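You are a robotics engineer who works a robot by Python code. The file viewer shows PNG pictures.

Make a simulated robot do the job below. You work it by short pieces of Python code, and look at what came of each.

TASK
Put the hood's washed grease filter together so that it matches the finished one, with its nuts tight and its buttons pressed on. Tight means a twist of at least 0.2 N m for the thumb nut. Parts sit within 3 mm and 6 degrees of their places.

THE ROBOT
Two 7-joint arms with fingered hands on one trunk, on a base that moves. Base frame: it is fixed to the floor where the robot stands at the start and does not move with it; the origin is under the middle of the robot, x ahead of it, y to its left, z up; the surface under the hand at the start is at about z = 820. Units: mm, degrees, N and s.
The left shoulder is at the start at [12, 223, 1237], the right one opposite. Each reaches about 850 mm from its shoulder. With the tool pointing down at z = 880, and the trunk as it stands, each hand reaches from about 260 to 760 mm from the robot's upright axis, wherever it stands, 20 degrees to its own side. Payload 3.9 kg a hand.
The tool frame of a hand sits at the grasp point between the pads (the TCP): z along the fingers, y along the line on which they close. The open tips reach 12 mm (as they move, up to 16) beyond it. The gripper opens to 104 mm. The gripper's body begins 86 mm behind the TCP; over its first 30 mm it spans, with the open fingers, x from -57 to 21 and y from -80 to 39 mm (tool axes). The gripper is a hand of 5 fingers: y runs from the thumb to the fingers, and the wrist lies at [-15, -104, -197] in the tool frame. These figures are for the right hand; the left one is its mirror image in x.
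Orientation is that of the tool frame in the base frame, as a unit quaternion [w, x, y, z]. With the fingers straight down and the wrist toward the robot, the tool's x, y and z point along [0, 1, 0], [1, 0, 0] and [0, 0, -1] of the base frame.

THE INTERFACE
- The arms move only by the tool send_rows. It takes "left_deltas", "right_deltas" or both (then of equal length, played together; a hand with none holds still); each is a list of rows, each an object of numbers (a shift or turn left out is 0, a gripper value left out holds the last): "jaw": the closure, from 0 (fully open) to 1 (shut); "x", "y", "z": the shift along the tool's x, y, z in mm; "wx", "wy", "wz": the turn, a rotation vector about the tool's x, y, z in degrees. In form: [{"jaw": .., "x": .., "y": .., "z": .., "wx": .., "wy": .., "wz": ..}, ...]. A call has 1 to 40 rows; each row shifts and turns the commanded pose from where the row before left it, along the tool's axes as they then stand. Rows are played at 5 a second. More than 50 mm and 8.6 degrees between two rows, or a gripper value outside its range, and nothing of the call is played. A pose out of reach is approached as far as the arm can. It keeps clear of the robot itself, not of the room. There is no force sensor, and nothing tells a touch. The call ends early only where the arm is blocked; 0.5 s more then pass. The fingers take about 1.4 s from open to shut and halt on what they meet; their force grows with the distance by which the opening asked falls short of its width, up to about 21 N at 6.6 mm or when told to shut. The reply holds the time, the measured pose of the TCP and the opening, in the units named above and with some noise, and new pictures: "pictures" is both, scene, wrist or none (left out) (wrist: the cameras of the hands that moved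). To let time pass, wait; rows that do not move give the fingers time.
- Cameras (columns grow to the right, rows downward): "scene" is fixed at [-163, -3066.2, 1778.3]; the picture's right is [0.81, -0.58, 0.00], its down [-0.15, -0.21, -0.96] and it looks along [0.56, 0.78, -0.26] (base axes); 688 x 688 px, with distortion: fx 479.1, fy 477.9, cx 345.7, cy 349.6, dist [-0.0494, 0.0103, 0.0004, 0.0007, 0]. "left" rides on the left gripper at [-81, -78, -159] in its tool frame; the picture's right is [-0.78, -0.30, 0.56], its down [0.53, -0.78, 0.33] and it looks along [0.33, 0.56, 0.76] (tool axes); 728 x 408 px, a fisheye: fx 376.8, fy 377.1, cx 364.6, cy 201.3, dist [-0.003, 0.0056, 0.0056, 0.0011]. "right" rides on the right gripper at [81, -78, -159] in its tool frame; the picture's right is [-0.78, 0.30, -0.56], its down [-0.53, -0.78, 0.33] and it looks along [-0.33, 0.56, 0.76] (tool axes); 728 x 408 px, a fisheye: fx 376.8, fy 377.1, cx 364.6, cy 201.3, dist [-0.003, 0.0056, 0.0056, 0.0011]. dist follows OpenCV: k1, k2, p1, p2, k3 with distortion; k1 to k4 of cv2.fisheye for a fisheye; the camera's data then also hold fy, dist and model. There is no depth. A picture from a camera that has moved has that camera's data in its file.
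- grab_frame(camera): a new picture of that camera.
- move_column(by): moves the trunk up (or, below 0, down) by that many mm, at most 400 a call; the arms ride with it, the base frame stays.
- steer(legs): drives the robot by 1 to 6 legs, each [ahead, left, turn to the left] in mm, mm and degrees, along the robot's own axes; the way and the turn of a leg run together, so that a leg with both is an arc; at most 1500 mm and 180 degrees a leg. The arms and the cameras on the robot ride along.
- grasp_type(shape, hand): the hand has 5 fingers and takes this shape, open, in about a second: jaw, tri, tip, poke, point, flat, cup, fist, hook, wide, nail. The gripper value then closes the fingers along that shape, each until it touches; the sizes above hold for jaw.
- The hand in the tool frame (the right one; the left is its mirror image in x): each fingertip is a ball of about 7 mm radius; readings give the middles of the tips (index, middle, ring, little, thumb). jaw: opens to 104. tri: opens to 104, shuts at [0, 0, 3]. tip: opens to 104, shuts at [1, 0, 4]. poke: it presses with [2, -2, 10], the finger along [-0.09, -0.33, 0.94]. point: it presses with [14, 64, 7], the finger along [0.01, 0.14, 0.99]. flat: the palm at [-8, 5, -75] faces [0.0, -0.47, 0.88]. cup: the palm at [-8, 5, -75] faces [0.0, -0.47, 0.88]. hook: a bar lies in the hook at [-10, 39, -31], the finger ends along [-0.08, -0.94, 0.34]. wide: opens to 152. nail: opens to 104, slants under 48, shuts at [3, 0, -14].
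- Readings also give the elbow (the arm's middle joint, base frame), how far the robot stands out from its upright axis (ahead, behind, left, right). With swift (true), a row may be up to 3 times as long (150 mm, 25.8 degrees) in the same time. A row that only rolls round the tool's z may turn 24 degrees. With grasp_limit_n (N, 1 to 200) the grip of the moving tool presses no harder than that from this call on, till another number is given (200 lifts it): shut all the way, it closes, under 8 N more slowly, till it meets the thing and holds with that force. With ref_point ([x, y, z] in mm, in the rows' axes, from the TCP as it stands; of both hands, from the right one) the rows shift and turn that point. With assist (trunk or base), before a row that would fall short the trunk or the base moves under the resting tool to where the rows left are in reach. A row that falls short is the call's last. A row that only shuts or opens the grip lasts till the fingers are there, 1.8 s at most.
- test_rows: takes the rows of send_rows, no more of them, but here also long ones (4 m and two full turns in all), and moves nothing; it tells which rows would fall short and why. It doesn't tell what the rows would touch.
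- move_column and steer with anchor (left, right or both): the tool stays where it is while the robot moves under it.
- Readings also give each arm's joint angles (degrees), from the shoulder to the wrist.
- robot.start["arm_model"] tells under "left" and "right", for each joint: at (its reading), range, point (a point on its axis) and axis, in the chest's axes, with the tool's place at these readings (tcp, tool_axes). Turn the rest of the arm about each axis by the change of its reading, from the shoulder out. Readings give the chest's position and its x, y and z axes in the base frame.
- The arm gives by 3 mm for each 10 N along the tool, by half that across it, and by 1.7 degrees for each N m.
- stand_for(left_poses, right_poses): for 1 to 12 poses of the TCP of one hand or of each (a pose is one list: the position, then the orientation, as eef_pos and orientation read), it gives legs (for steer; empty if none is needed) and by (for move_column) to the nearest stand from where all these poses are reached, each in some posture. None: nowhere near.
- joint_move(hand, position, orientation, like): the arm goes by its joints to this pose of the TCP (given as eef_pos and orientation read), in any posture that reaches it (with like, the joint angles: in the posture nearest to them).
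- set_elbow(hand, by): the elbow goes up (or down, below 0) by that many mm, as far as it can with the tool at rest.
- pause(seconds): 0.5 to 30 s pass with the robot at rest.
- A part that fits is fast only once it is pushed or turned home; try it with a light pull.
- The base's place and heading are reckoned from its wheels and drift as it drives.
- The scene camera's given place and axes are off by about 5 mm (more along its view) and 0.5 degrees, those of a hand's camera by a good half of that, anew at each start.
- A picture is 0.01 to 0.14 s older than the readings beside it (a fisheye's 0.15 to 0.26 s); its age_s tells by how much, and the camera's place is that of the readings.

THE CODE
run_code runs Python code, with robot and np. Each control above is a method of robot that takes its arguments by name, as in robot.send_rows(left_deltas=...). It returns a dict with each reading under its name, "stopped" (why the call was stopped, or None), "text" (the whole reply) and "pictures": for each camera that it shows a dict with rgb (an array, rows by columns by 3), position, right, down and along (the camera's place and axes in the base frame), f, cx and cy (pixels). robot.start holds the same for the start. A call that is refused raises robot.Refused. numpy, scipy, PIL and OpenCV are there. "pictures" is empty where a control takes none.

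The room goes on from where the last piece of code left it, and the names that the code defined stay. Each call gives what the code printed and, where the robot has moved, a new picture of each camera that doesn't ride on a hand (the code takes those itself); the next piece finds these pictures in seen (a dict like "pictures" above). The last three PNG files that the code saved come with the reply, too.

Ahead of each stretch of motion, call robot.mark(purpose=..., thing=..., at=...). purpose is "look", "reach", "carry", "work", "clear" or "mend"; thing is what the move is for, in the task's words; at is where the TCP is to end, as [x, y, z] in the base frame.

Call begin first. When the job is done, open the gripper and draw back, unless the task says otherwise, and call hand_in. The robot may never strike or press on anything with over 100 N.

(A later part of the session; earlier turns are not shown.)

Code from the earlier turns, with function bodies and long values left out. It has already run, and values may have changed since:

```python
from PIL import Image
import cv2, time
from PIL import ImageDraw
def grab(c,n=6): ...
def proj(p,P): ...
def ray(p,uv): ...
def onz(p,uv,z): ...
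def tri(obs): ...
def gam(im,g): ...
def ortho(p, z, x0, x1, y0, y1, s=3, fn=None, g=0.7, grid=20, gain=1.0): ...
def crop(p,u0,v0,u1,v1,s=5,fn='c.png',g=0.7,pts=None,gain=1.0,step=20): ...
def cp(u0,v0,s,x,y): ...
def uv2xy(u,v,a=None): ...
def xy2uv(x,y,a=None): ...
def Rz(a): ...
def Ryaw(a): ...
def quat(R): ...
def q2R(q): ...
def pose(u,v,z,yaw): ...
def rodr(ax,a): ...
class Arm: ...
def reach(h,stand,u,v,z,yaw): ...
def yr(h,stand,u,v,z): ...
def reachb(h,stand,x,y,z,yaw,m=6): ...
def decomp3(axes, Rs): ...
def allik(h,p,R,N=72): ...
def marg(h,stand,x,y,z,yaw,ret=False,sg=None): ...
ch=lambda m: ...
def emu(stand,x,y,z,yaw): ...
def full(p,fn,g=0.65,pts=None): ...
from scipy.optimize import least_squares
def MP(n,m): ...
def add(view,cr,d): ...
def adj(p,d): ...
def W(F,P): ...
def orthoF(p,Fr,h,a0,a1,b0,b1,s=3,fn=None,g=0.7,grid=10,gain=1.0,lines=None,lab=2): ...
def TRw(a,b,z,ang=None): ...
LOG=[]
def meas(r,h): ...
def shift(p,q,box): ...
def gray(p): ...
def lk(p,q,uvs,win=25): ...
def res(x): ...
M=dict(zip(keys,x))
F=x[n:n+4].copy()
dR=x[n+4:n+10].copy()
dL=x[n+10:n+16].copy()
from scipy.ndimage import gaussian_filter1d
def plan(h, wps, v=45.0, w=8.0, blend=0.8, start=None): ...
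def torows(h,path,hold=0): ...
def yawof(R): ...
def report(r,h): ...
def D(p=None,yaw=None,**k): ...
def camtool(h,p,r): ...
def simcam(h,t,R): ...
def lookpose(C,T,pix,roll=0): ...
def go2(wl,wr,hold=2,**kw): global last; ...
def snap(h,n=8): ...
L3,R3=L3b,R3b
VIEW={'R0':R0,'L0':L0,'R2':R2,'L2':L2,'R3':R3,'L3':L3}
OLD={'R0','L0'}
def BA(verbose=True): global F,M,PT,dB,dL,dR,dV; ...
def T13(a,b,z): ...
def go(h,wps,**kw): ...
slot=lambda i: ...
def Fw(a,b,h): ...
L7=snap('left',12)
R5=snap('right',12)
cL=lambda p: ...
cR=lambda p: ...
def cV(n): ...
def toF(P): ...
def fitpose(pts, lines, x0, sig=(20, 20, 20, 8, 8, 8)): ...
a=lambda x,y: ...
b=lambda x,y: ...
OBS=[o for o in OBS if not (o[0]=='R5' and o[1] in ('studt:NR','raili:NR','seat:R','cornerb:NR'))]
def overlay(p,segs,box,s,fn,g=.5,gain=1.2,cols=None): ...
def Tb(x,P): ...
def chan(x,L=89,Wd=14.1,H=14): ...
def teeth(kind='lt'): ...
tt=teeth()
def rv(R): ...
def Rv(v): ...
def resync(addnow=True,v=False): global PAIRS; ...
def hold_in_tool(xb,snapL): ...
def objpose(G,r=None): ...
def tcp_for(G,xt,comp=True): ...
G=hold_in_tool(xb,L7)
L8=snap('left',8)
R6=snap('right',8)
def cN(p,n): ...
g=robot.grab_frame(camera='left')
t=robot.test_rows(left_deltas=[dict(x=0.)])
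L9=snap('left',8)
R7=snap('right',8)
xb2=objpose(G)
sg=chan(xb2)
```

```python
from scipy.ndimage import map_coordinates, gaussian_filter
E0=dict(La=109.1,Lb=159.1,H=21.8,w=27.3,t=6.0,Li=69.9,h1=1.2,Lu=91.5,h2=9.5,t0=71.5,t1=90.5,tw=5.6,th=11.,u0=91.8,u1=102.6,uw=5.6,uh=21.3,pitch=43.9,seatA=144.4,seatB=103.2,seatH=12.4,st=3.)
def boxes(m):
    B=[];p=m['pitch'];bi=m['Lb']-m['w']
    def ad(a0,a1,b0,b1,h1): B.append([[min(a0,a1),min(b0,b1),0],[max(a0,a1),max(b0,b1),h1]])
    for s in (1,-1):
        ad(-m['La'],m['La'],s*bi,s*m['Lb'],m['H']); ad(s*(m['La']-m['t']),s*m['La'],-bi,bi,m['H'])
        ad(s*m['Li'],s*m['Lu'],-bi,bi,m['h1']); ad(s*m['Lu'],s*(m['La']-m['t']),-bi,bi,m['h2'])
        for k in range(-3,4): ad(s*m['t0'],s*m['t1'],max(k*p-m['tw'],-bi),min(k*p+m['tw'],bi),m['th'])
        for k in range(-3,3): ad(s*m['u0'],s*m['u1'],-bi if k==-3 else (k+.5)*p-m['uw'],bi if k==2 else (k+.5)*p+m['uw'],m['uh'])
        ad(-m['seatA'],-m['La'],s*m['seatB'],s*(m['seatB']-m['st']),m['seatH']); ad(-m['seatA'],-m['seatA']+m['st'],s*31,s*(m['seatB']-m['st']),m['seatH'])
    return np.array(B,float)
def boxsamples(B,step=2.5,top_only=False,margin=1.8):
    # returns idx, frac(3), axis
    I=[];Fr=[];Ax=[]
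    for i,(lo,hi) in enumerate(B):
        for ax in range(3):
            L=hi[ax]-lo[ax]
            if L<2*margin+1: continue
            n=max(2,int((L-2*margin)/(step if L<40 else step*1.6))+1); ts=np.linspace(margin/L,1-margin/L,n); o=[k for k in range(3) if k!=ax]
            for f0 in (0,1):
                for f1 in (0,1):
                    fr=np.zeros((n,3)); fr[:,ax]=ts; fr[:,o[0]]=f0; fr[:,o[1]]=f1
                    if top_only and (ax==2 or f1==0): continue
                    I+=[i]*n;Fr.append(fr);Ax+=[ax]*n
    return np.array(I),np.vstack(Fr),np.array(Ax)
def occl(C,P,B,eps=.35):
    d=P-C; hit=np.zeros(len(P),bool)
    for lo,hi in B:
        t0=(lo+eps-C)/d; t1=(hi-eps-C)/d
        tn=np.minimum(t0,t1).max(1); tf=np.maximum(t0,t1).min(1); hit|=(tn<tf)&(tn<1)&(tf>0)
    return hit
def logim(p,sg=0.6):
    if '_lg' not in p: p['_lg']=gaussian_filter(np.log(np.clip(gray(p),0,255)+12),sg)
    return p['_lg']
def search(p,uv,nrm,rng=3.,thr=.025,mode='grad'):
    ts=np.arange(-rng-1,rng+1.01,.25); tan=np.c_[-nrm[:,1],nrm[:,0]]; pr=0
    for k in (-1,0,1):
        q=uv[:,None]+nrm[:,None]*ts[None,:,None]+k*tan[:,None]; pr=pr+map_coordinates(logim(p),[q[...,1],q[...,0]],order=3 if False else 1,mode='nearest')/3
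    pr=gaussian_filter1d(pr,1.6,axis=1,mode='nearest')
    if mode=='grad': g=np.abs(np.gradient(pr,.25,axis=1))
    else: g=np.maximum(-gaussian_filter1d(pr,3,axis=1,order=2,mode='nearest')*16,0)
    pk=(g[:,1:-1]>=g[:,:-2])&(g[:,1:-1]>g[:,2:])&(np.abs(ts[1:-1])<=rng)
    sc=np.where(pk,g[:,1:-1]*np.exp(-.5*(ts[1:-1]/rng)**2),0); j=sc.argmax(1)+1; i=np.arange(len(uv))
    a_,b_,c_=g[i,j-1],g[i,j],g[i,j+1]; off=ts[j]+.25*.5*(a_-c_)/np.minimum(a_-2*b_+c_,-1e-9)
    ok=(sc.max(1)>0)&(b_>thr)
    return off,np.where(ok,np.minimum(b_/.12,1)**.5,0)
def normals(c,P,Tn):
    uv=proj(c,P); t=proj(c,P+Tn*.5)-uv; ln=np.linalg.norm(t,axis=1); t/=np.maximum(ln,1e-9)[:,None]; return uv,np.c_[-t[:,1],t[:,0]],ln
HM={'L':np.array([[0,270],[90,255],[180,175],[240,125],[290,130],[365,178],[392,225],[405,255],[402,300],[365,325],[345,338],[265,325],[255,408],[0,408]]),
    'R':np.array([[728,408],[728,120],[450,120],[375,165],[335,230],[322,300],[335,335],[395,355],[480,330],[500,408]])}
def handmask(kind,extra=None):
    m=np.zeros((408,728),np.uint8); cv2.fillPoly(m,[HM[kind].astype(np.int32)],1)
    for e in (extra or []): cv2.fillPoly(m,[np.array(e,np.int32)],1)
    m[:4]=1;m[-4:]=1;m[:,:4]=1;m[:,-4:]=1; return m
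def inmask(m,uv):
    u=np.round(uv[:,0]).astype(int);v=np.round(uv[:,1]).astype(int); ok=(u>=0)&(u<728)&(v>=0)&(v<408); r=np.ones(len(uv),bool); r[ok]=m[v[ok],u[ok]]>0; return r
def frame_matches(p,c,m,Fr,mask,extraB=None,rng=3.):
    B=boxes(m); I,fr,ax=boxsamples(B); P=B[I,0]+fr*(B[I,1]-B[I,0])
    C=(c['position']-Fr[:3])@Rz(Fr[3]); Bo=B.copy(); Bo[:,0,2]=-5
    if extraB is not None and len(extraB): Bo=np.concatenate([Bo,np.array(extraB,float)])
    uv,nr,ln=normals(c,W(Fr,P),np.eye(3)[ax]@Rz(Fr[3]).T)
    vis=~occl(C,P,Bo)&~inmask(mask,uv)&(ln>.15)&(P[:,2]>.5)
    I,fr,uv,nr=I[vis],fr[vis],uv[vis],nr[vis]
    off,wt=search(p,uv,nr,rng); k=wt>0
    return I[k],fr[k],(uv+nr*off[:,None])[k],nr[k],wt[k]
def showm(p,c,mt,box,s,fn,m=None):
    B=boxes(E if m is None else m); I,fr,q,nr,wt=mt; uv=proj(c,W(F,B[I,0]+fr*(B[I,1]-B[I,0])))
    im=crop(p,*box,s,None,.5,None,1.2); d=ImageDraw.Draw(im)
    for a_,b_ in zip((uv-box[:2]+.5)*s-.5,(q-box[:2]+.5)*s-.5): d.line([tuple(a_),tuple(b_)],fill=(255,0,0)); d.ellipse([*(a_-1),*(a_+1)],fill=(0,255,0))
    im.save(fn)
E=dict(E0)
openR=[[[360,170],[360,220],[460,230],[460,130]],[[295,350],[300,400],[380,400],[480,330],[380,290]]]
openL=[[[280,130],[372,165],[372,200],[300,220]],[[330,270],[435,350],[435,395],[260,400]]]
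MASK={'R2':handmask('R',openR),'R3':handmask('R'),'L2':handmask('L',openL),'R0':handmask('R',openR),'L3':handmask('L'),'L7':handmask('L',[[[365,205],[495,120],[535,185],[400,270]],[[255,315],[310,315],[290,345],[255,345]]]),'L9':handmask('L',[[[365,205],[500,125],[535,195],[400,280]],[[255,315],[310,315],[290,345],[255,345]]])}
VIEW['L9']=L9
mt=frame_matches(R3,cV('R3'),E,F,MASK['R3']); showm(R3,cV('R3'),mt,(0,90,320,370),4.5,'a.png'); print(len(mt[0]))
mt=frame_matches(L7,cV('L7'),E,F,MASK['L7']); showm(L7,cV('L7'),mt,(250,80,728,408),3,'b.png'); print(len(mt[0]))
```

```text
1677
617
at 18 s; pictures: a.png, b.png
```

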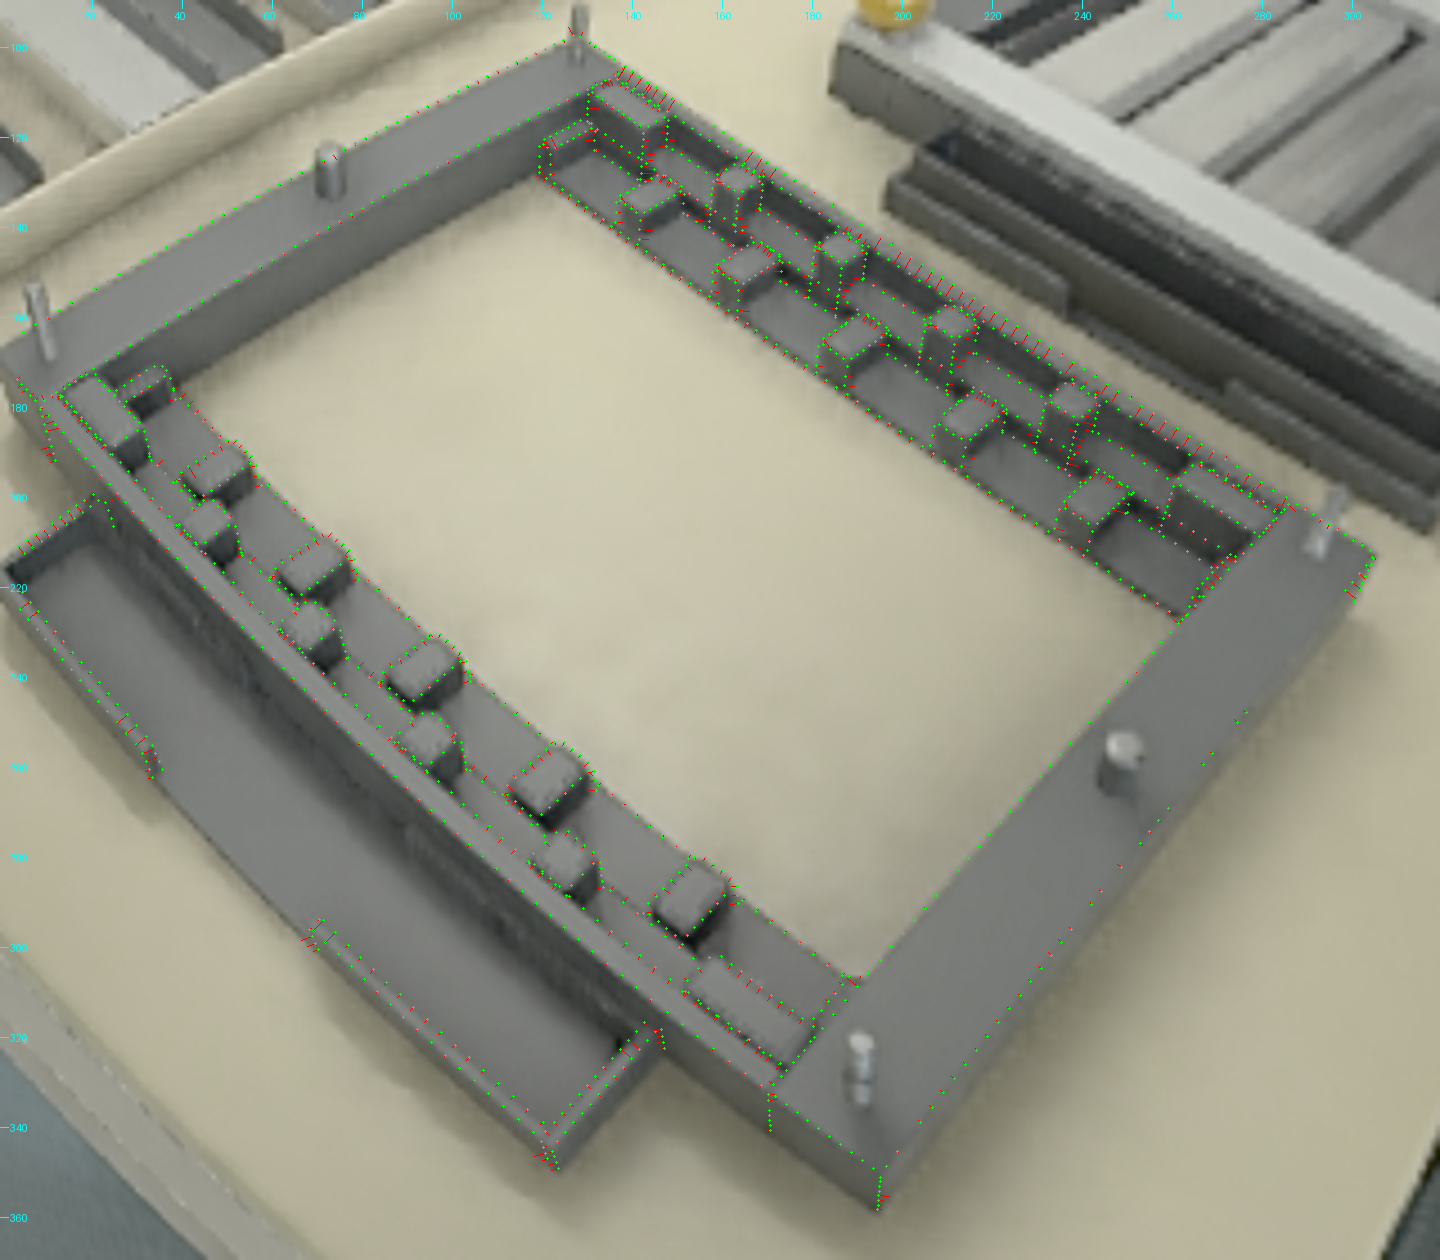

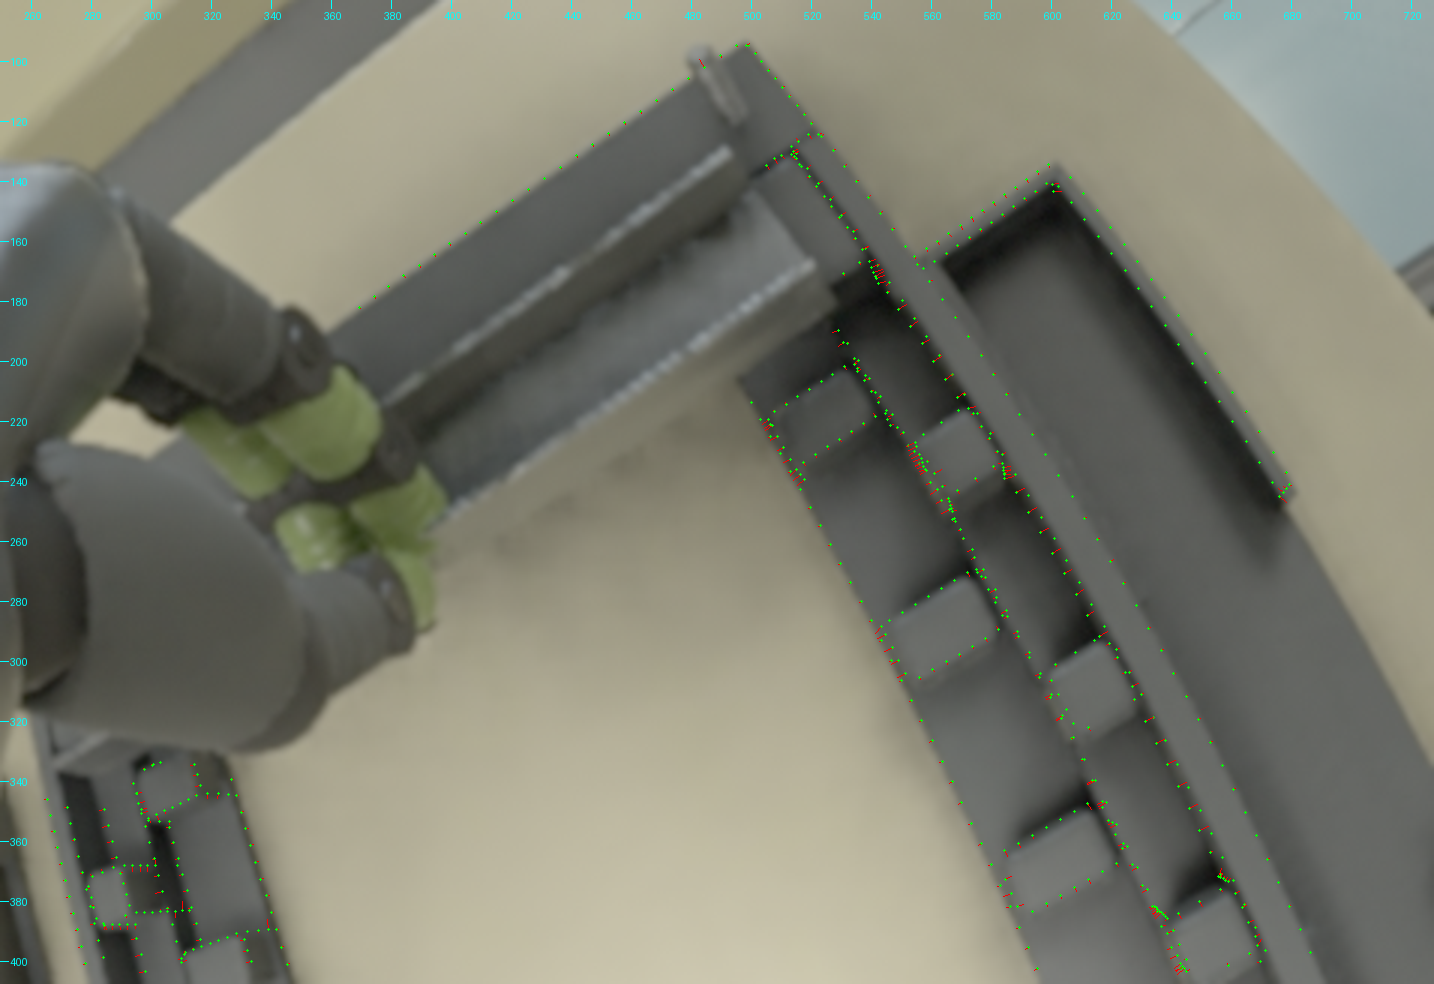

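```python
def logim(p,sg=0.4):
    if '_gr' not in p: p['_gr']=gaussian_filter(gray(p),sg)
    return p['_gr']
def search(p,uv,nrm,rng=3.,thr=.025,mode='grad',pol=0):
    ts=np.arange(-rng-1.5,rng+1.51,.25); tan=np.c_[-nrm[:,1],nrm[:,0]]; pr=0
    for k in (-1,0,1):
        q=uv[:,None]+nrm[:,None]*ts[None,:,None]+k*tan[:,None]; pr=pr+map_coordinates(logim(p),[q[...,1],q[...,0]],order=1,mode='nearest')/3
    pr=gaussian_filter1d(pr,1.8,axis=1,mode='nearest'); pr=pr/(pr.mean(1,keepdims=True)+12)
    if mode=='grad':
        g=np.gradient(pr,.25,axis=1); g=np.abs(g) if np.all(pol==0) else np.maximum(g*np.reshape(pol,(-1,1)),0)
    else: g=np.maximum(-np.gradient(np.gradient(gaussian_filter1d(pr,2.,axis=1,mode='nearest'),.25,axis=1),.25,axis=1),0)
    pk=(g[:,1:-1]>=g[:,:-2])&(g[:,1:-1]>g[:,2:])&(np.abs(ts[1:-1])<=rng)
    sc=np.where(pk,g[:,1:-1]*np.exp(-.5*(ts[1:-1]/rng)**2),0); j=sc.argmax(1)+1; i=np.arange(len(uv))
    a_,b_,c_=g[i,j-1],g[i,j],g[i,j+1]; off=ts[j]+np.clip(.25*.5*(a_-c_)/np.minimum(a_-2*b_+c_,-1e-9),-.25,.25)
    ok=(sc.max(1)>0)&(b_>thr)
    return off,np.where(ok,np.minimum(b_/.12,1)**.5,0)
LOOSE={'L7'}
ek=list(E0)
def EM(E,m):
    m=dict(m); 
    for k in ('La','Lb','H','w','t','Li','h1','pitch','th','uh','seatA','seatB','seatH'): m[k]=E[k]
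    m['ta']=(E['t0']+E['t1'])/2; m['ua']=(E['u0']+E['u1'])/2; return m
mk=['sa','sb','sh','ph']
def BA2(rngs=(2.5,1.5),verbose=True,maxn=500):
    global M,F,dR,dL,PT,dV,dB,E
    names=sorted({k for v,k,uv in OBS if k[0]=='*'}); names=[k for k in names if sum(o[1]==k for o in OBS)>1]
    obs=[o for o in OBS if o[1][0]!='*' or o[1] in names]; vs=sorted({o[0] for o in obs}|set(MASK))
    for v in vs: dV.setdefault(v,np.zeros(6))
    for nm in names:
        if nm not in PT: PT[nm]=tri([(cV(v),uv) for v,k,uv in obs if k==nm])[0]
    ne=len(ek); n=ne+4
    def un(x): return dict(zip(ek,x)),dict(zip(mk,x[ne:])),x[n:n+4],x[n+4:n+10],x[n+10:n+16],x[n+16:n+19],x[n+19:n+19+6*len(vs)].reshape(-1,6),dict(zip(names,x[n+19+6*len(vs):].reshape(-1,3)))
    old=lambda P,dB:(P-[600,0,0])@Rz(dB[2]).T+[600+dB[0],dB[1],0]
    sv=np.array([[3,3,3,.5,.5,.5] if v in LOOSE else [.35,.35,.35,.08,.08,.08] for v in vs])
    for rng in rngs:
        MT={}
        for v in MASK:
            Fr=np.r_[old(F[:3],dB),F[3]+dB[2]] if v in OLD else F
            mt=frame_matches(VIEW[v],cV(v),E,Fr,MASK[v],XB.get(v),rng); st=max(1,len(mt[0])//maxn); MT[v]=[z[::st] for z in mt]
        x0=np.r_[[E[k] for k in ek],[M[k] for k in mk],F,dR,dL,dB,np.ravel([dV[v] for v in vs]),np.ravel([PT[k] for k in names])]
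        IDX={v:[i for i,o in enumerate(obs) if o[0]==v] for v in vs}; UV=np.array([o[2] for o in obs])
        def res(x):
            e,m,F,dR,dL,dB,dV,PT=un(x); m=EM(e,m); r=np.zeros((len(obs),2)); B=boxes(e); re=[]; RF=Rz(F[3])
            for v,d in zip(vs,dV):
                c=adj(VIEW[v],(dR if v[0]=='R' else dL)+d); idx=IDX[v]
                if idx:
                    P=np.array([PT[obs[i][1]] if obs[i][1][0]=='*' else RF@MP(obs[i][1],m)+F[:3] for i in idx])
                    r[idx]=(proj(c,old(P,dB) if v in OLD else P)-UV[idx])/.5
                if v in MT:
                    I,fr,q,nr,wt=MT[v]; P=(B[I,0]+fr*(B[I,1]-B[I,0]))@RF.T+F[:3]
                    z=((proj(c,old(P,dB) if v in OLD else P)-q)*nr).sum(1); re.append(wt*np.sign(z)*np.sqrt(np.log1p((z/.5)**2))*.5)
            pr=np.array([2,2,2,.25,.25,.25])
            return np.r_[r.ravel(),np.concatenate(re),dR/pr,dL/pr,dB/np.array([4,4,.5]),(dV/sv).ravel(),(x[:ne]-np.array(list(E0.values())))/2]
        s=least_squares(res,x0,loss='soft_l1',f_scale=2,max_nfev=10); x=s.x
        E,m,F,dR,dL,dB,dV_,PT_=un(x); M=EM(E,{**M,**m}); dV.update(dict(zip(vs,dV_))); PT.update(PT_)
    sd=np.sqrt(np.diag(np.linalg.inv(s.jac.T@s.jac)))
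    if verbose:
        print({k:round(float(v),1) for k,v in {**E,**m}.items()}); print('F',F.round(2),sd[n:n+4].round(2),'\ndR',dR.round(2),sd[n+4:n+10].round(2),'\ndL',dL.round(2),sd[n+10:n+16].round(2),'dB',dB.round(2))
        print('dV',{k:v.round(2).tolist() for k,v in dV.items()})
        print({k:np.r_[xy2uv(*P[:2],13.3),P[2]].round(1).tolist() for k,P in PT.items()})
XB={}
dV['L9']=np.zeros(6)
OBS.append(('L9','raili:NR',cp(250,100,4,1041,60)));OBS.append(('L9','lt:N:4',cp(250,100,4,1288,715)));OBS.append(('L9','ut:N:4',cp(250,100,4,1286,448)));OBS.append(('L9','lt:F:5',cp(250,100,4,186,988)))
t0=time.time(); BA2((4,2.5,1.5)); print(time.time()-t0)
mt=frame_matches(L9,cV('L9'),E,F,MASK['L9']); showm(L9,cV('L9'),mt,(250,60,728,408),3,'b.png'); print(len(mt[0]))
```

```text
{'La': 109.6, 'Lb': 159.1, 'H': 21.9, 'w': 27.2, 't': 5.7, 'Li': 69.6, 'h1': 0.6, 'Lu': 91.1, 'h2': 10.0, 't0': 71.8, 't1': 91.0, 'tw': 5.6, 'th': 11.0, 'u0': 91.5, 'u1': 104.1, 'uw': 5.6, 'uh': 21.3, 'pitch': 43.9, 'seatA': 144.8, 'seatB': 103.6, 'seatH': 11.8, 'st': 2.8, 'sa': 97.9, 'sb': 145.6, 'sh': 21.6, 'ph': 13.8}
F [ 609.2  -130.6   821.79   11.49] [0.52 0.49 1.17 0.11] 
dR [-0.7   0.75  0.23 -0.17  0.32 -0.35] [1.   0.88 0.97 0.09 0.08 0.1 ] 
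dL [-0.81  1.25 -1.55 -0.21  0.03 -0.31] [0.9  0.69 0.81 0.1  0.09 0.1 ] dB [1.45 2.72 0.11]
dV {'L0': [-0.01, 0.05, 0.03, -0.03, -0.01, 0.0], 'L2': [0.17, 0.23, -0.07, -0.04, 0.02, 0.02], 'L3': [0.05, -0.23, 0.16, 0.04, 0.01, -0.07], 'L7': [-0.42, 1.12, 0.18, -0.13, 0.09, -0.17], 'R0': [0.09, 0.01, -0.02, -0.0, 0.01, 0.03], 'R2': [-0.12, 0.05, 0.19, 0.0, -0.02, -0.04], 'R3': [0.05, 0.03, 0.03, -0.06, 0.07, -0.01], 'R5': [-0.04, -0.06, -0.2, 0.04, -0.03, -0.01], 'L9': [-0.22, -0.04, -0.17, 0.01, -0.02, 0.03]}
{'*b1fLt': [751.5, 147.1, 836.9], '*b1fRt': [751.2, -31.3, 838.3], '*b1nLt': [722.7, 146.4, 838.4], '*b1nRb': [723.6, -31.9, 824.6], '*b1nRt': [727.8, -32.0, 826.0], '*b2fLt': [703.0, 145.5, 837.8], '*b2fRt': [703.0, -31.6, 840.7], '*b2nLt': [674.6, 145.4, 839.1], '*b2nRt': [676.1, -32.5, 834.1], '*b3fRt': [656.0, -32.1, 839.7], '*b3nRt': [627.7, -32.7, 834.8], '*bar1R': [796.6, 98.2, 839.5], '*bar2R': [848.4, 92.3, 839.6], '*btn1': [790.8, 58.7, 854.0], '*btn2': [843.2, 58.8, 853.5], '*nutA': [792.2, 20.0, 840.0], '*nutB': [845.3, 20.8, 838.6], '*nutC': [792.0, -19.9, 840.6]}
13.406113624572754
587
at 18 s; pictures: b.png
```

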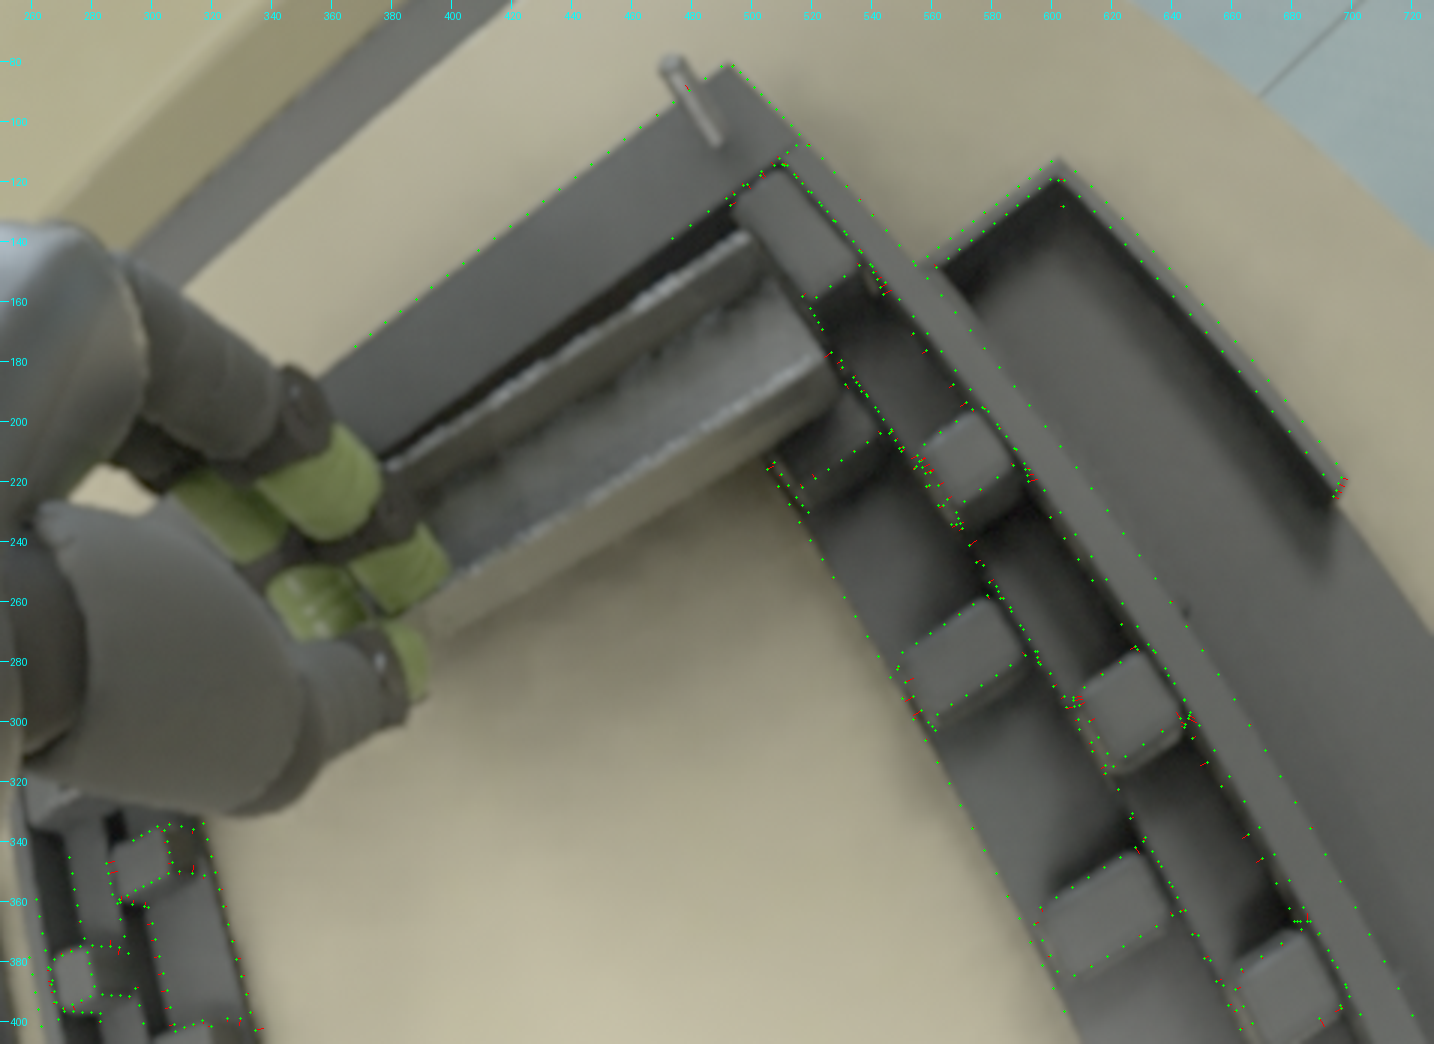

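```python
def regcam(p,kind,mask,extraB=None,base=None,sig=(.6,.6,.6,.12,.12,.12),rngs=(3.5,2,1.5),v=True):
    c0=base if base is not None else adj(p,dR if kind=='R' else dL); d=np.zeros(6); B=boxes(E)
    for rng in rngs:
        I,fr,q,nr,wt=frame_matches(p,adj(c0,d),E,F,mask,extraB,rng); P=W(F,B[I,0]+fr*(B[I,1]-B[I,0]))
        def res(d):
            z=((proj(adj(c0,d),P)-q)*nr).sum(1); return np.r_[wt*np.sign(z)*np.sqrt(np.log1p((z/.6)**2))*.6,d/np.array(sig)]
        d=least_squares(res,d,max_nfev=15).x
    c=adj(c0,d); c['rgb']=p['rgb']; c['_gr']=logim(p); c['kind']=kind; c['mask']=mask
    z=((proj(c,P)-q)*nr).sum(1)
    if v: print('reg',kind,d.round(2),'n',len(z),'med',np.median(np.abs(z)).round(2))
    return c
RFIX=cV('R3')
def lefthand_mask_in(c,tcp,Rt,pad=0):
    # silhouette of the left hand as seen from another camera
    m=np.zeros((408,728),np.uint8)
    parts=[[[-18,-18,10],[18,-18,10],[-20,32,10],[20,32,10],[-20,-38,-40],[20,-38,-40],[-22,48,-35],[24,48,-35],[-22,-45,-80],[22,48,-80]],
           [[-26,-60,-130],[60,-60,-130],[-26,48,-60],[60,45,-45],[-26,-50,-50],[50,-20,-40],[-40,-160,-260],[70,-160,-260],[70,-40,-240],[-40,-40,-240]]]
    for P in parts:
        uv=proj(c,np.array(P,float)@Rt.T+tcp); cv2.fillConvexPoly(m,cv2.convexHull(uv.astype(np.int32)),1)
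    return m
def polymask(c,P,pad=3):
    m=np.zeros((408,728),np.uint8); cv2.fillConvexPoly(m,cv2.convexHull(proj(c,P).astype(np.int32)),1); return cv2.dilate(m,np.ones((2*pad+1,2*pad+1),np.uint8))
def boxpts(L,Wd,h0,h1): return np.array([[x,y,z] for x in np.linspace(-L,L,9) for y in (-Wd,Wd) for z in (h0,h1)])
def lineS(A,B,n): return np.linspace(A,B,n),np.tile((np.array(B)-A)/np.linalg.norm(np.array(B)-A),(n,1))
def mk_model(items):
    P=[];T=[];Md=[];Cs=[]
    for A,B,n,mode,cams in items:
        p,t=lineS(np.array(A,float),np.array(B,float),n); P.append(p);T.append(t);Md+=[mode]*n;Cs+=[cams]*n
    return np.vstack(P),np.vstack(T),np.array(Md),np.array(Cs)
LOW=mk_model([([-86,-14.1,14],[86,-14.1,14],50,'ridge','LR'),([-86,14.1,14],[86,14.1,14],50,'ridge','L'),([-86,14.1,14],[86,14.1,14],30,'ridge','R'),([-89,-11,1.5],[-89,5,1.5],10,'grad','L'),([-89,-11,1.5],[-89,9,1.5],8,'grad','R')])
def respmap(c,mode,sg):
    key='_%s%.1f'%(mode,sg)
    if key not in c:
        g=gray(c); mu=gaussian_filter(g,5)+12
        if mode=='ridge':
            a=gaussian_filter(g,sg,order=(0,2));b=gaussian_filter(g,sg,order=(2,0));d=gaussian_filter(g,sg,order=(1,1)); c[key]=(a/mu*sg*sg,d/mu*sg*sg,b/mu*sg*sg)
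        else: c[key]=(gaussian_filter(g,sg,order=(0,1))/mu*sg,gaussian_filter(g,sg,order=(1,0))/mu*sg)
    return c[key]
def score(cams,model,x,sg):
    P,T,Md,Cs=model; Ro=Rz(F[3])@Rv(x[3:]); Pw=P@Ro.T+W(F,x[:3]); Tw=T@Ro.T; s=0
    for c in cams:
        k=np.char.find(Cs,c['kind'])>=0; uv,nr,ln=normals(c,Pw[k],Tw[k]); ok=~inmask(c['omask'],uv); md=Md[k]
        u=np.clip(np.round(uv[:,0]).astype(int),0,727);v=np.clip(np.round(uv[:,1]).astype(int),0,407)
        a,d,b=respmap(c,'ridge',sg); gx,gy=respmap(c,'grad',sg)
        r=np.where(md=='ridge',np.clip(-(a[v,u]*nr[:,0]**2+2*d[v,u]*nr[:,0]*nr[:,1]+b[v,u]*nr[:,1]**2),-.02,.08),np.minimum(np.abs(gx[v,u]*nr[:,0]+gy[v,u]*nr[:,1]),.08))
        s+=(r*ok).sum()
    return s
def fitobj(cams,model,x0,sig,coarse=1500,v=True,piv=(0,0,0)):
    x0=np.array(x0,float); sig=np.array(sig,float); x=x0.copy(); rs=np.random.RandomState(0)
    if coarse:
        f=lambda x,sg:score(cams,model,x,sg)-.06*np.sum(((x-x0)/sig)**2)
        X=x0+rs.randn(coarse,6)*sig
        for sg,sh in ((2.5,.4),(2.,.2),(1.5,.1)):
            sc=np.array([f(z,sg) for z in X]); top=X[np.argsort(-sc)[:12]]; X=np.vstack([top,np.repeat(top,30,0)+rs.randn(360,6)*sig*sh])
        x=X[np.argmax([f(z,1.5) for z in X])]
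    P,T,Md,Cs=model
    for rng in (3,2,1.5):
        MT=[]
        for c in cams:
            k=np.where(np.char.find(Cs,c['kind'])>=0)[0]; Ro=Rz(F[3])@Rv(x[3:]); uv,nr,ln=normals(c,Tb(x,P[k]),T[k]@Ro.T); ok=~inmask(c['omask'],uv); k,uv,nr=k[ok],uv[ok],nr[ok]
            if not len(k): continue
            o1,w1=search(c,uv,nr,rng,.012,'ridge'); o2,w2=search(c,uv,nr,rng); r=Md[k]=='ridge'
            MT.append((c,P[k],uv+nr*np.where(r,o1,o2)[:,None],nr,np.where(r,np.minimum(w1*1.5,1),w2)))
        def res(x):
            o=[]
            for c,Pk,q,nr,wt in MT:
                z=((proj(c,Tb(x,Pk))-q)*nr).sum(1); o.append(wt*np.sign(z)*np.sqrt(np.log1p((z/.6)**2))*.8)
            return np.r_[np.concatenate(o),(x-x0)/sig]
        s=least_squares(res,x,max_nfev=20); x=s.x
    if v: print('obj',x.round(2),'sd',np.sqrt(np.diag(np.linalg.inv(s.jac.T@s.jac))).round(2),[(c['kind'],int((wt>0).sum()),len(wt),float(np.median(np.abs(((proj(c,Tb(x,Pk))-q)*nr).sum(1))[wt>0]).round(2))) for c,Pk,q,nr,wt in MT])
    return x
PLACED=[]
def views(xg,dims,n=6,held=True):
    pl=snap('left',n); pr=snap('right',n); L_,W_,h0,h1=dims
    cl0=adj(pl,dL); hl=handmask('L'); hr=handmask('R')|lefthand_mask_in(RFIX,pl['tcp'],pl['Rt'])
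    bp=Tb(xg,boxpts(L_,W_+4,h0,h1))
    cl=regcam(pl,'L',hl|polymask(cl0,bp),PLACED); base=dict(RFIX); base['rgb']=pr['rgb']
    cr=regcam(pr,'R',hr|polymask(RFIX,bp),PLACED,base=base,sig=(.5,.5,.5,.08,.08,.08))
    cl['omask']=hl; cr['omask']=hr
    # hand pose implied by the registered camera
    Rc0=np.array([cl0['right'],cl0['down'],cl0['along']]); Rc=np.array([cl['right'],cl['down'],cl['along']]); Gd=Rc.T@Rc0
    cl['Rt']=Gd@pl['Rt']; cl['tcp']=cl['position']+Gd@(pl['tcp']-cl0['position']); cl['raw']=pl
    return cl,cr
def side(fn,*ims):
    H=max(i.height for i in ims); o=Image.new('RGB',(sum(i.width for i in ims),H)); x=0
    for i in ims: o.paste(i,(x,0)); x+=i.width
    o.save(fn)
def ov(p,segs,box,s,cols=None,g=.5,gain=1.2):
    overlay(p,segs,box,s,'/tmp/o.png',g,gain,cols); return Image.open('/tmp/o.png').copy()
def rbox(P,pad=18,c=None):
    uv=proj(RFIX if c is None else c,P); lo=np.maximum(uv.min(0)-pad,0).astype(int); hi=np.minimum(uv.max(0)+pad,[728,408]).astype(int); return (int(lo[0]),int(lo[1]),int(hi[0]),int(hi[1]))
def show2(cl,cr,segs,segs2=(),fn='a.png',lb=(250,100,580,360)):
    cols=[(255,0,255)]*len(segs)+[(0,255,0)]*len(segs2); al=list(segs)+list(segs2); b=rbox(np.vstack(al))
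    side(fn,ov(cl,al,lb,650/(lb[3]-lb[1]),cols),ov(cr,al,b,min(650/(b[3]-b[1]),750/(b[2]-b[0])),cols))
xg=objpose(G); t0=time.time()
cl,cr=views(xg,(89,15,0,14)); xb=fitobj([cl,cr],LOW,xg,(2,2,2,4,1.5,3)); print(time.time()-t0, toF(cl['tcp']),toF(cl['raw']['tcp']))
show2(cl,cr,chan(xb))
```

```text
reg L [-0.24 -0.08 -0.11 -0.   -0.01  0.05] n 518 med 0.23
reg R [ 0.75  0.8  -0.6   0.05 -0.03  0.  ] n 853 med 0.29
obj [  -0.18 -110.01   12.97    1.92    0.19   -3.5 ] sd [0.13 0.21 0.3  0.51 0.26 0.13] [('L', 50, 50, 0.26), ('R', 42, 44, 0.29)]
7.344353675842285 [ -0.8132936  -97.6223001   27.88896278] [ -0.95866381 -97.56335719  27.60883811]
at 18 s; pictures: o.png, a.png
```

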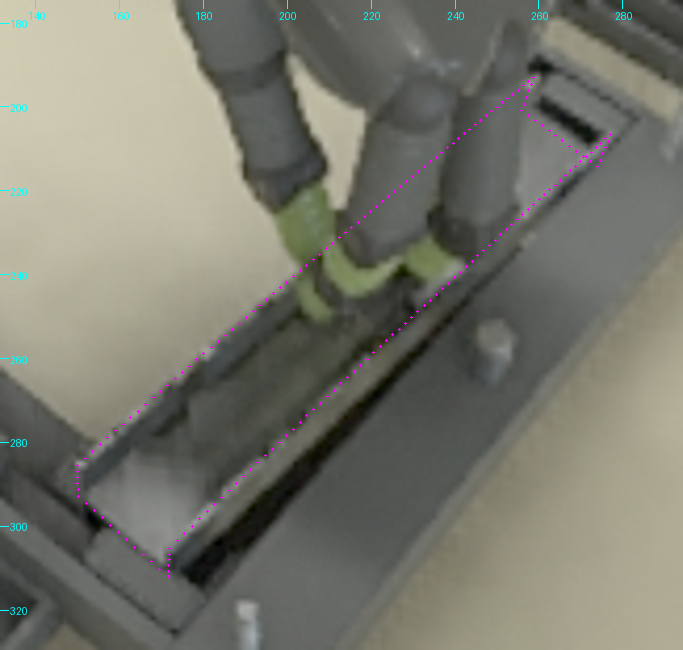

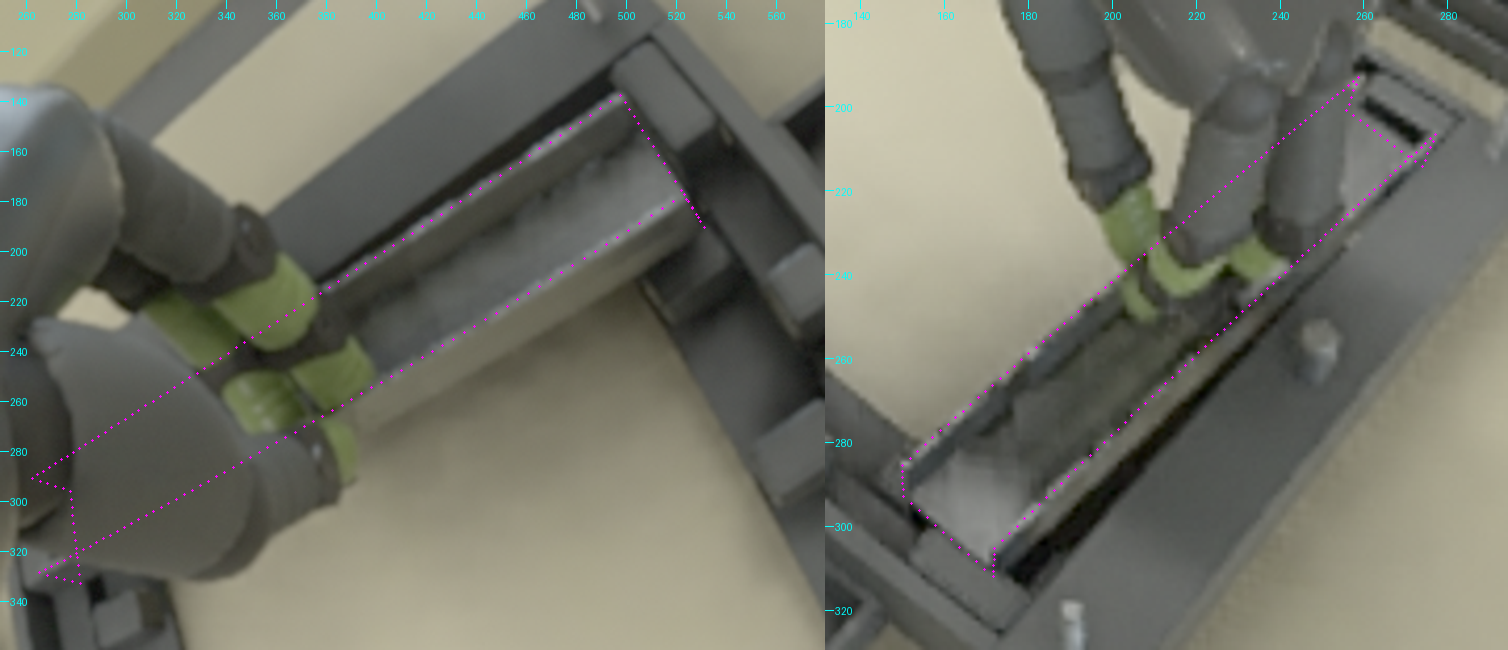

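```python
def ov(p,segs,box,s,cols=None,g=.5,gain=1.2):
    im=crop(p,*box,s,None,g,None,gain); d=ImageDraw.Draw(im)
    for i,sg in enumerate(segs):
        sg=np.array(sg,float); col=cols[i] if cols else (255,0,255)
        P=np.vstack([np.linspace(A,B,max(2,int(np.linalg.norm(B-A)/3.5)+1)) for A,B in zip(sg[:-1],sg[1:])]) if len(sg)>1 else sg
        for u,v in proj(p,P):
            x_=(u-box[0]+.5)*s-.5; y_=(v-box[1]+.5)*s-.5; d.ellipse([x_-1,y_-1,x_+1,y_+1],fill=col)
    return im
RFIX={k:v for k,v in cr.items() if k in ('position','right','down','along','f','fy','cx','cy','dist','model')}
def rel(cl,xb,xt,**k):
    # waypoint that takes the held thing from pose xb to xt (frame coords), relative to the present command
    Rd=Rz(F[3])@Rv(xt[3:])@Rv(xb[3:]).T@Rz(F[3]).T; t=cl['tcp']; tn=Rd@(t-W(F,xb[:3]))+W(F,xt[:3]); pc,Rc=cl['raw']['cmd']
    return dict(p=pc+(tn-t),R=Rd@Rc,**k)
xt=np.array([0,slot(6),13,0,0,0.])
go('left',[rel(cl,xb,xt,w=2.5)],blend=0.5,hold=3)
cl,cr=views(xt,(89,15,0,14)); xb=fitobj([cl,cr],LOW,xt,(1.5,1.5,1.5,3,1.5,2.5),coarse=600)
show2(cl,cr,chan(xb))
```

```text
t 19.3 left pos [ 628.1 -225.1  850.4] yaw -77.55 err [ 0.9 -0.3 -0.1] [ 0.22 -0.02  0.06] gap 0.2 stop None
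   tips [[-8.6, 6.0, 4.0], [8.5, 5.9, 3.7], [1.0, -6.3, 2.9]] q [35.2, 13.6, -29.3, 77.5, 52.9, -66.3, -39.1] elb [378.6, 92.6, 987.0]
reg L [-0.16  0.21  0.29 -0.01  0.01 -0.02] n 527 med 0.25
reg R [ 0.02  0.25  0.21  0.04 -0.02  0.02] n 835 med 0.27
obj [   0.3  -109.52   12.48    1.05    0.34   -0.28] sd [0.12 0.21 0.3  0.47 0.26 0.14] [('L', 51, 51, 0.19), ('R', 34, 43, 0.18)]
at 19 s; pictures: scene, a.png
```

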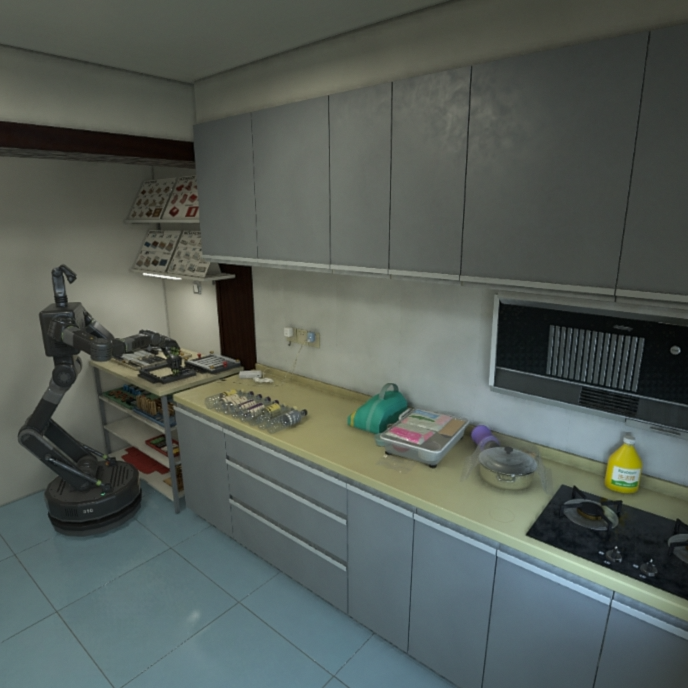

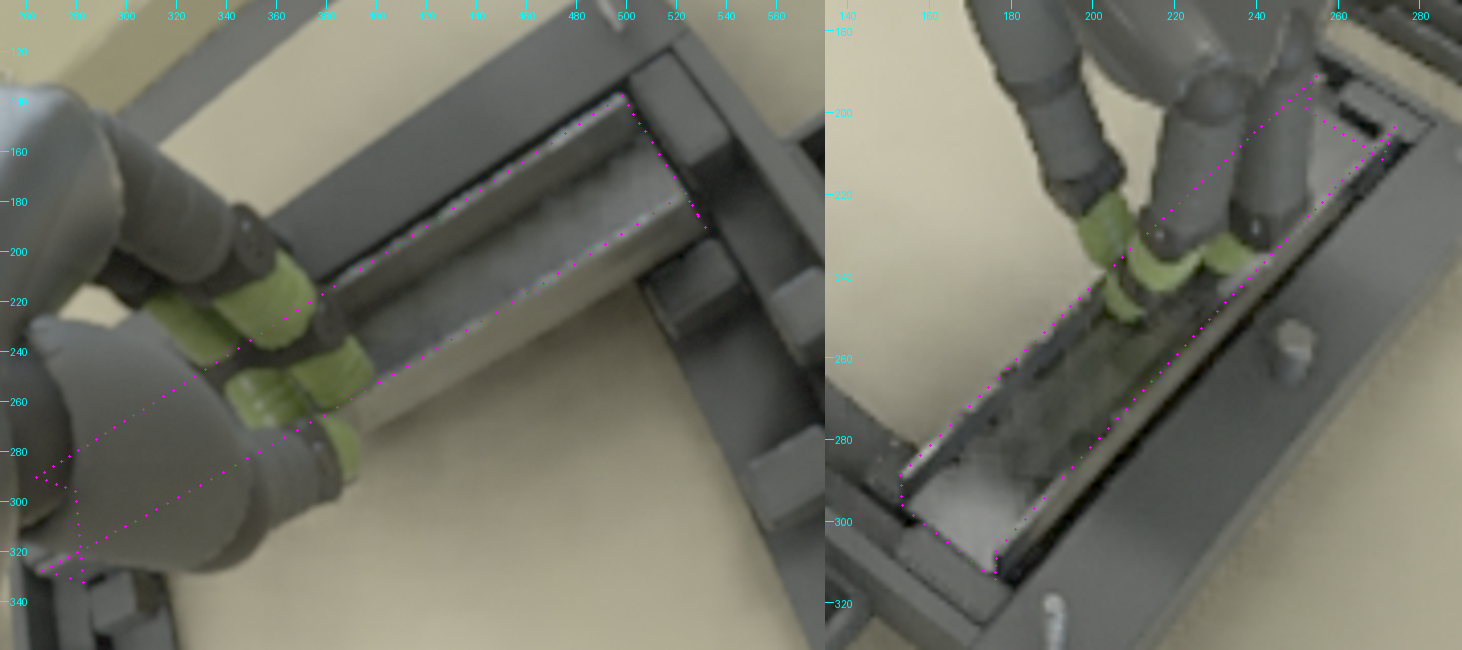

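```python
xt=np.array([0,slot(6),1.2,0,0,0.])
go('left',[rel(cl,xb,xt,v=5)],blend=0.5,hold=3)
cl,cr=views(xt,(89,15,0,14),n=4); xb=fitobj([cl,cr],LOW,xt+[0,0,1,0,0,0],(1.5,1.5,3,3,2,1.5),coarse=600)
show2(cl,cr,chan(xb))
```

```text
t 20.8 left pos [ 625.6 -226.   842.6] yaw -77.26 err [-1.1 -1.2  3.7] [-0.33 -0.43  0.15] gap 0.2 stop None
   tips [[-8.3, 4.8, 3.7], [9.5, 4.5, 4.2], [1.0, -6.3, 2.9]] q [33.8, 13.6, -28.9, 77.3, 53.2, -63.8, -40.6] elb [372.7, 95.0, 978.8]
reg L [-0.48 -0.25 -0.85 -0.05 -0.01 -0.03] n 516 med 0.25
reg R [-0.1   0.18  0.19  0.03 -0.05  0.04] n 814 med 0.28
obj [   0.34 -109.48    5.93    0.29   -2.22    0.47] sd [0.14 0.2  0.3  0.46 0.28 0.13] [('L', 49, 49, 0.23), ('R', 32, 45, 0.16)]
at 21 s; pictures: scene, a.png
```

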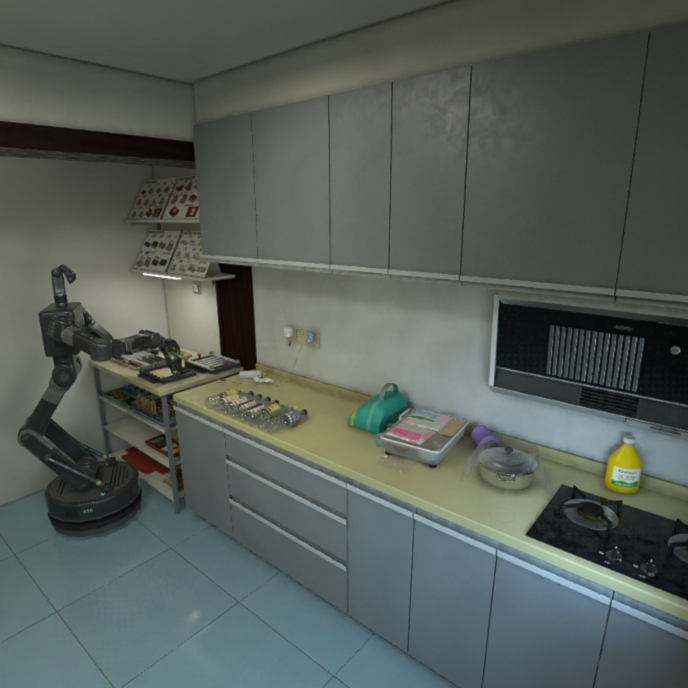

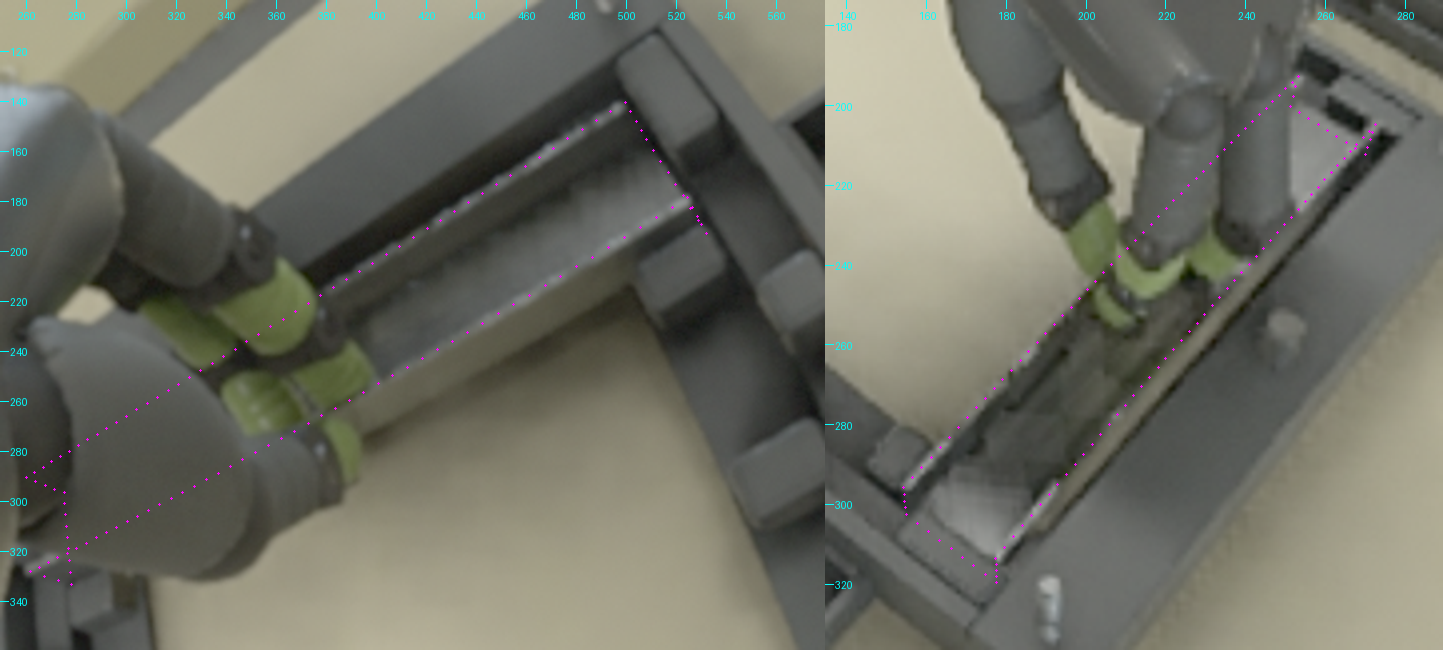

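```python
def bx(B): 
    return [W(F,[[lo[0],lo[1],hi[2]],[lo[0],hi[1],hi[2]],[hi[0],hi[1],hi[2]],[hi[0],lo[1],hi[2]],[lo[0],lo[1],hi[2]]]) for lo,hi in B]
cl,cr=views(xb,(89,15,0,14),n=12)
side('a.png',ov(cl,chan(xb),(250,305,320,370),10,gain=1.5),ov(cr,chan(xb),(235,180,290,230),13,gain=1.3))
```

```text
reg L [-0.42 -0.26 -0.82 -0.05 -0.03 -0.03] n 514 med 0.25
reg R [-0.09  0.18  0.19  0.03 -0.05  0.03] n 805 med 0.28
at 21 s; pictures: a.png
```

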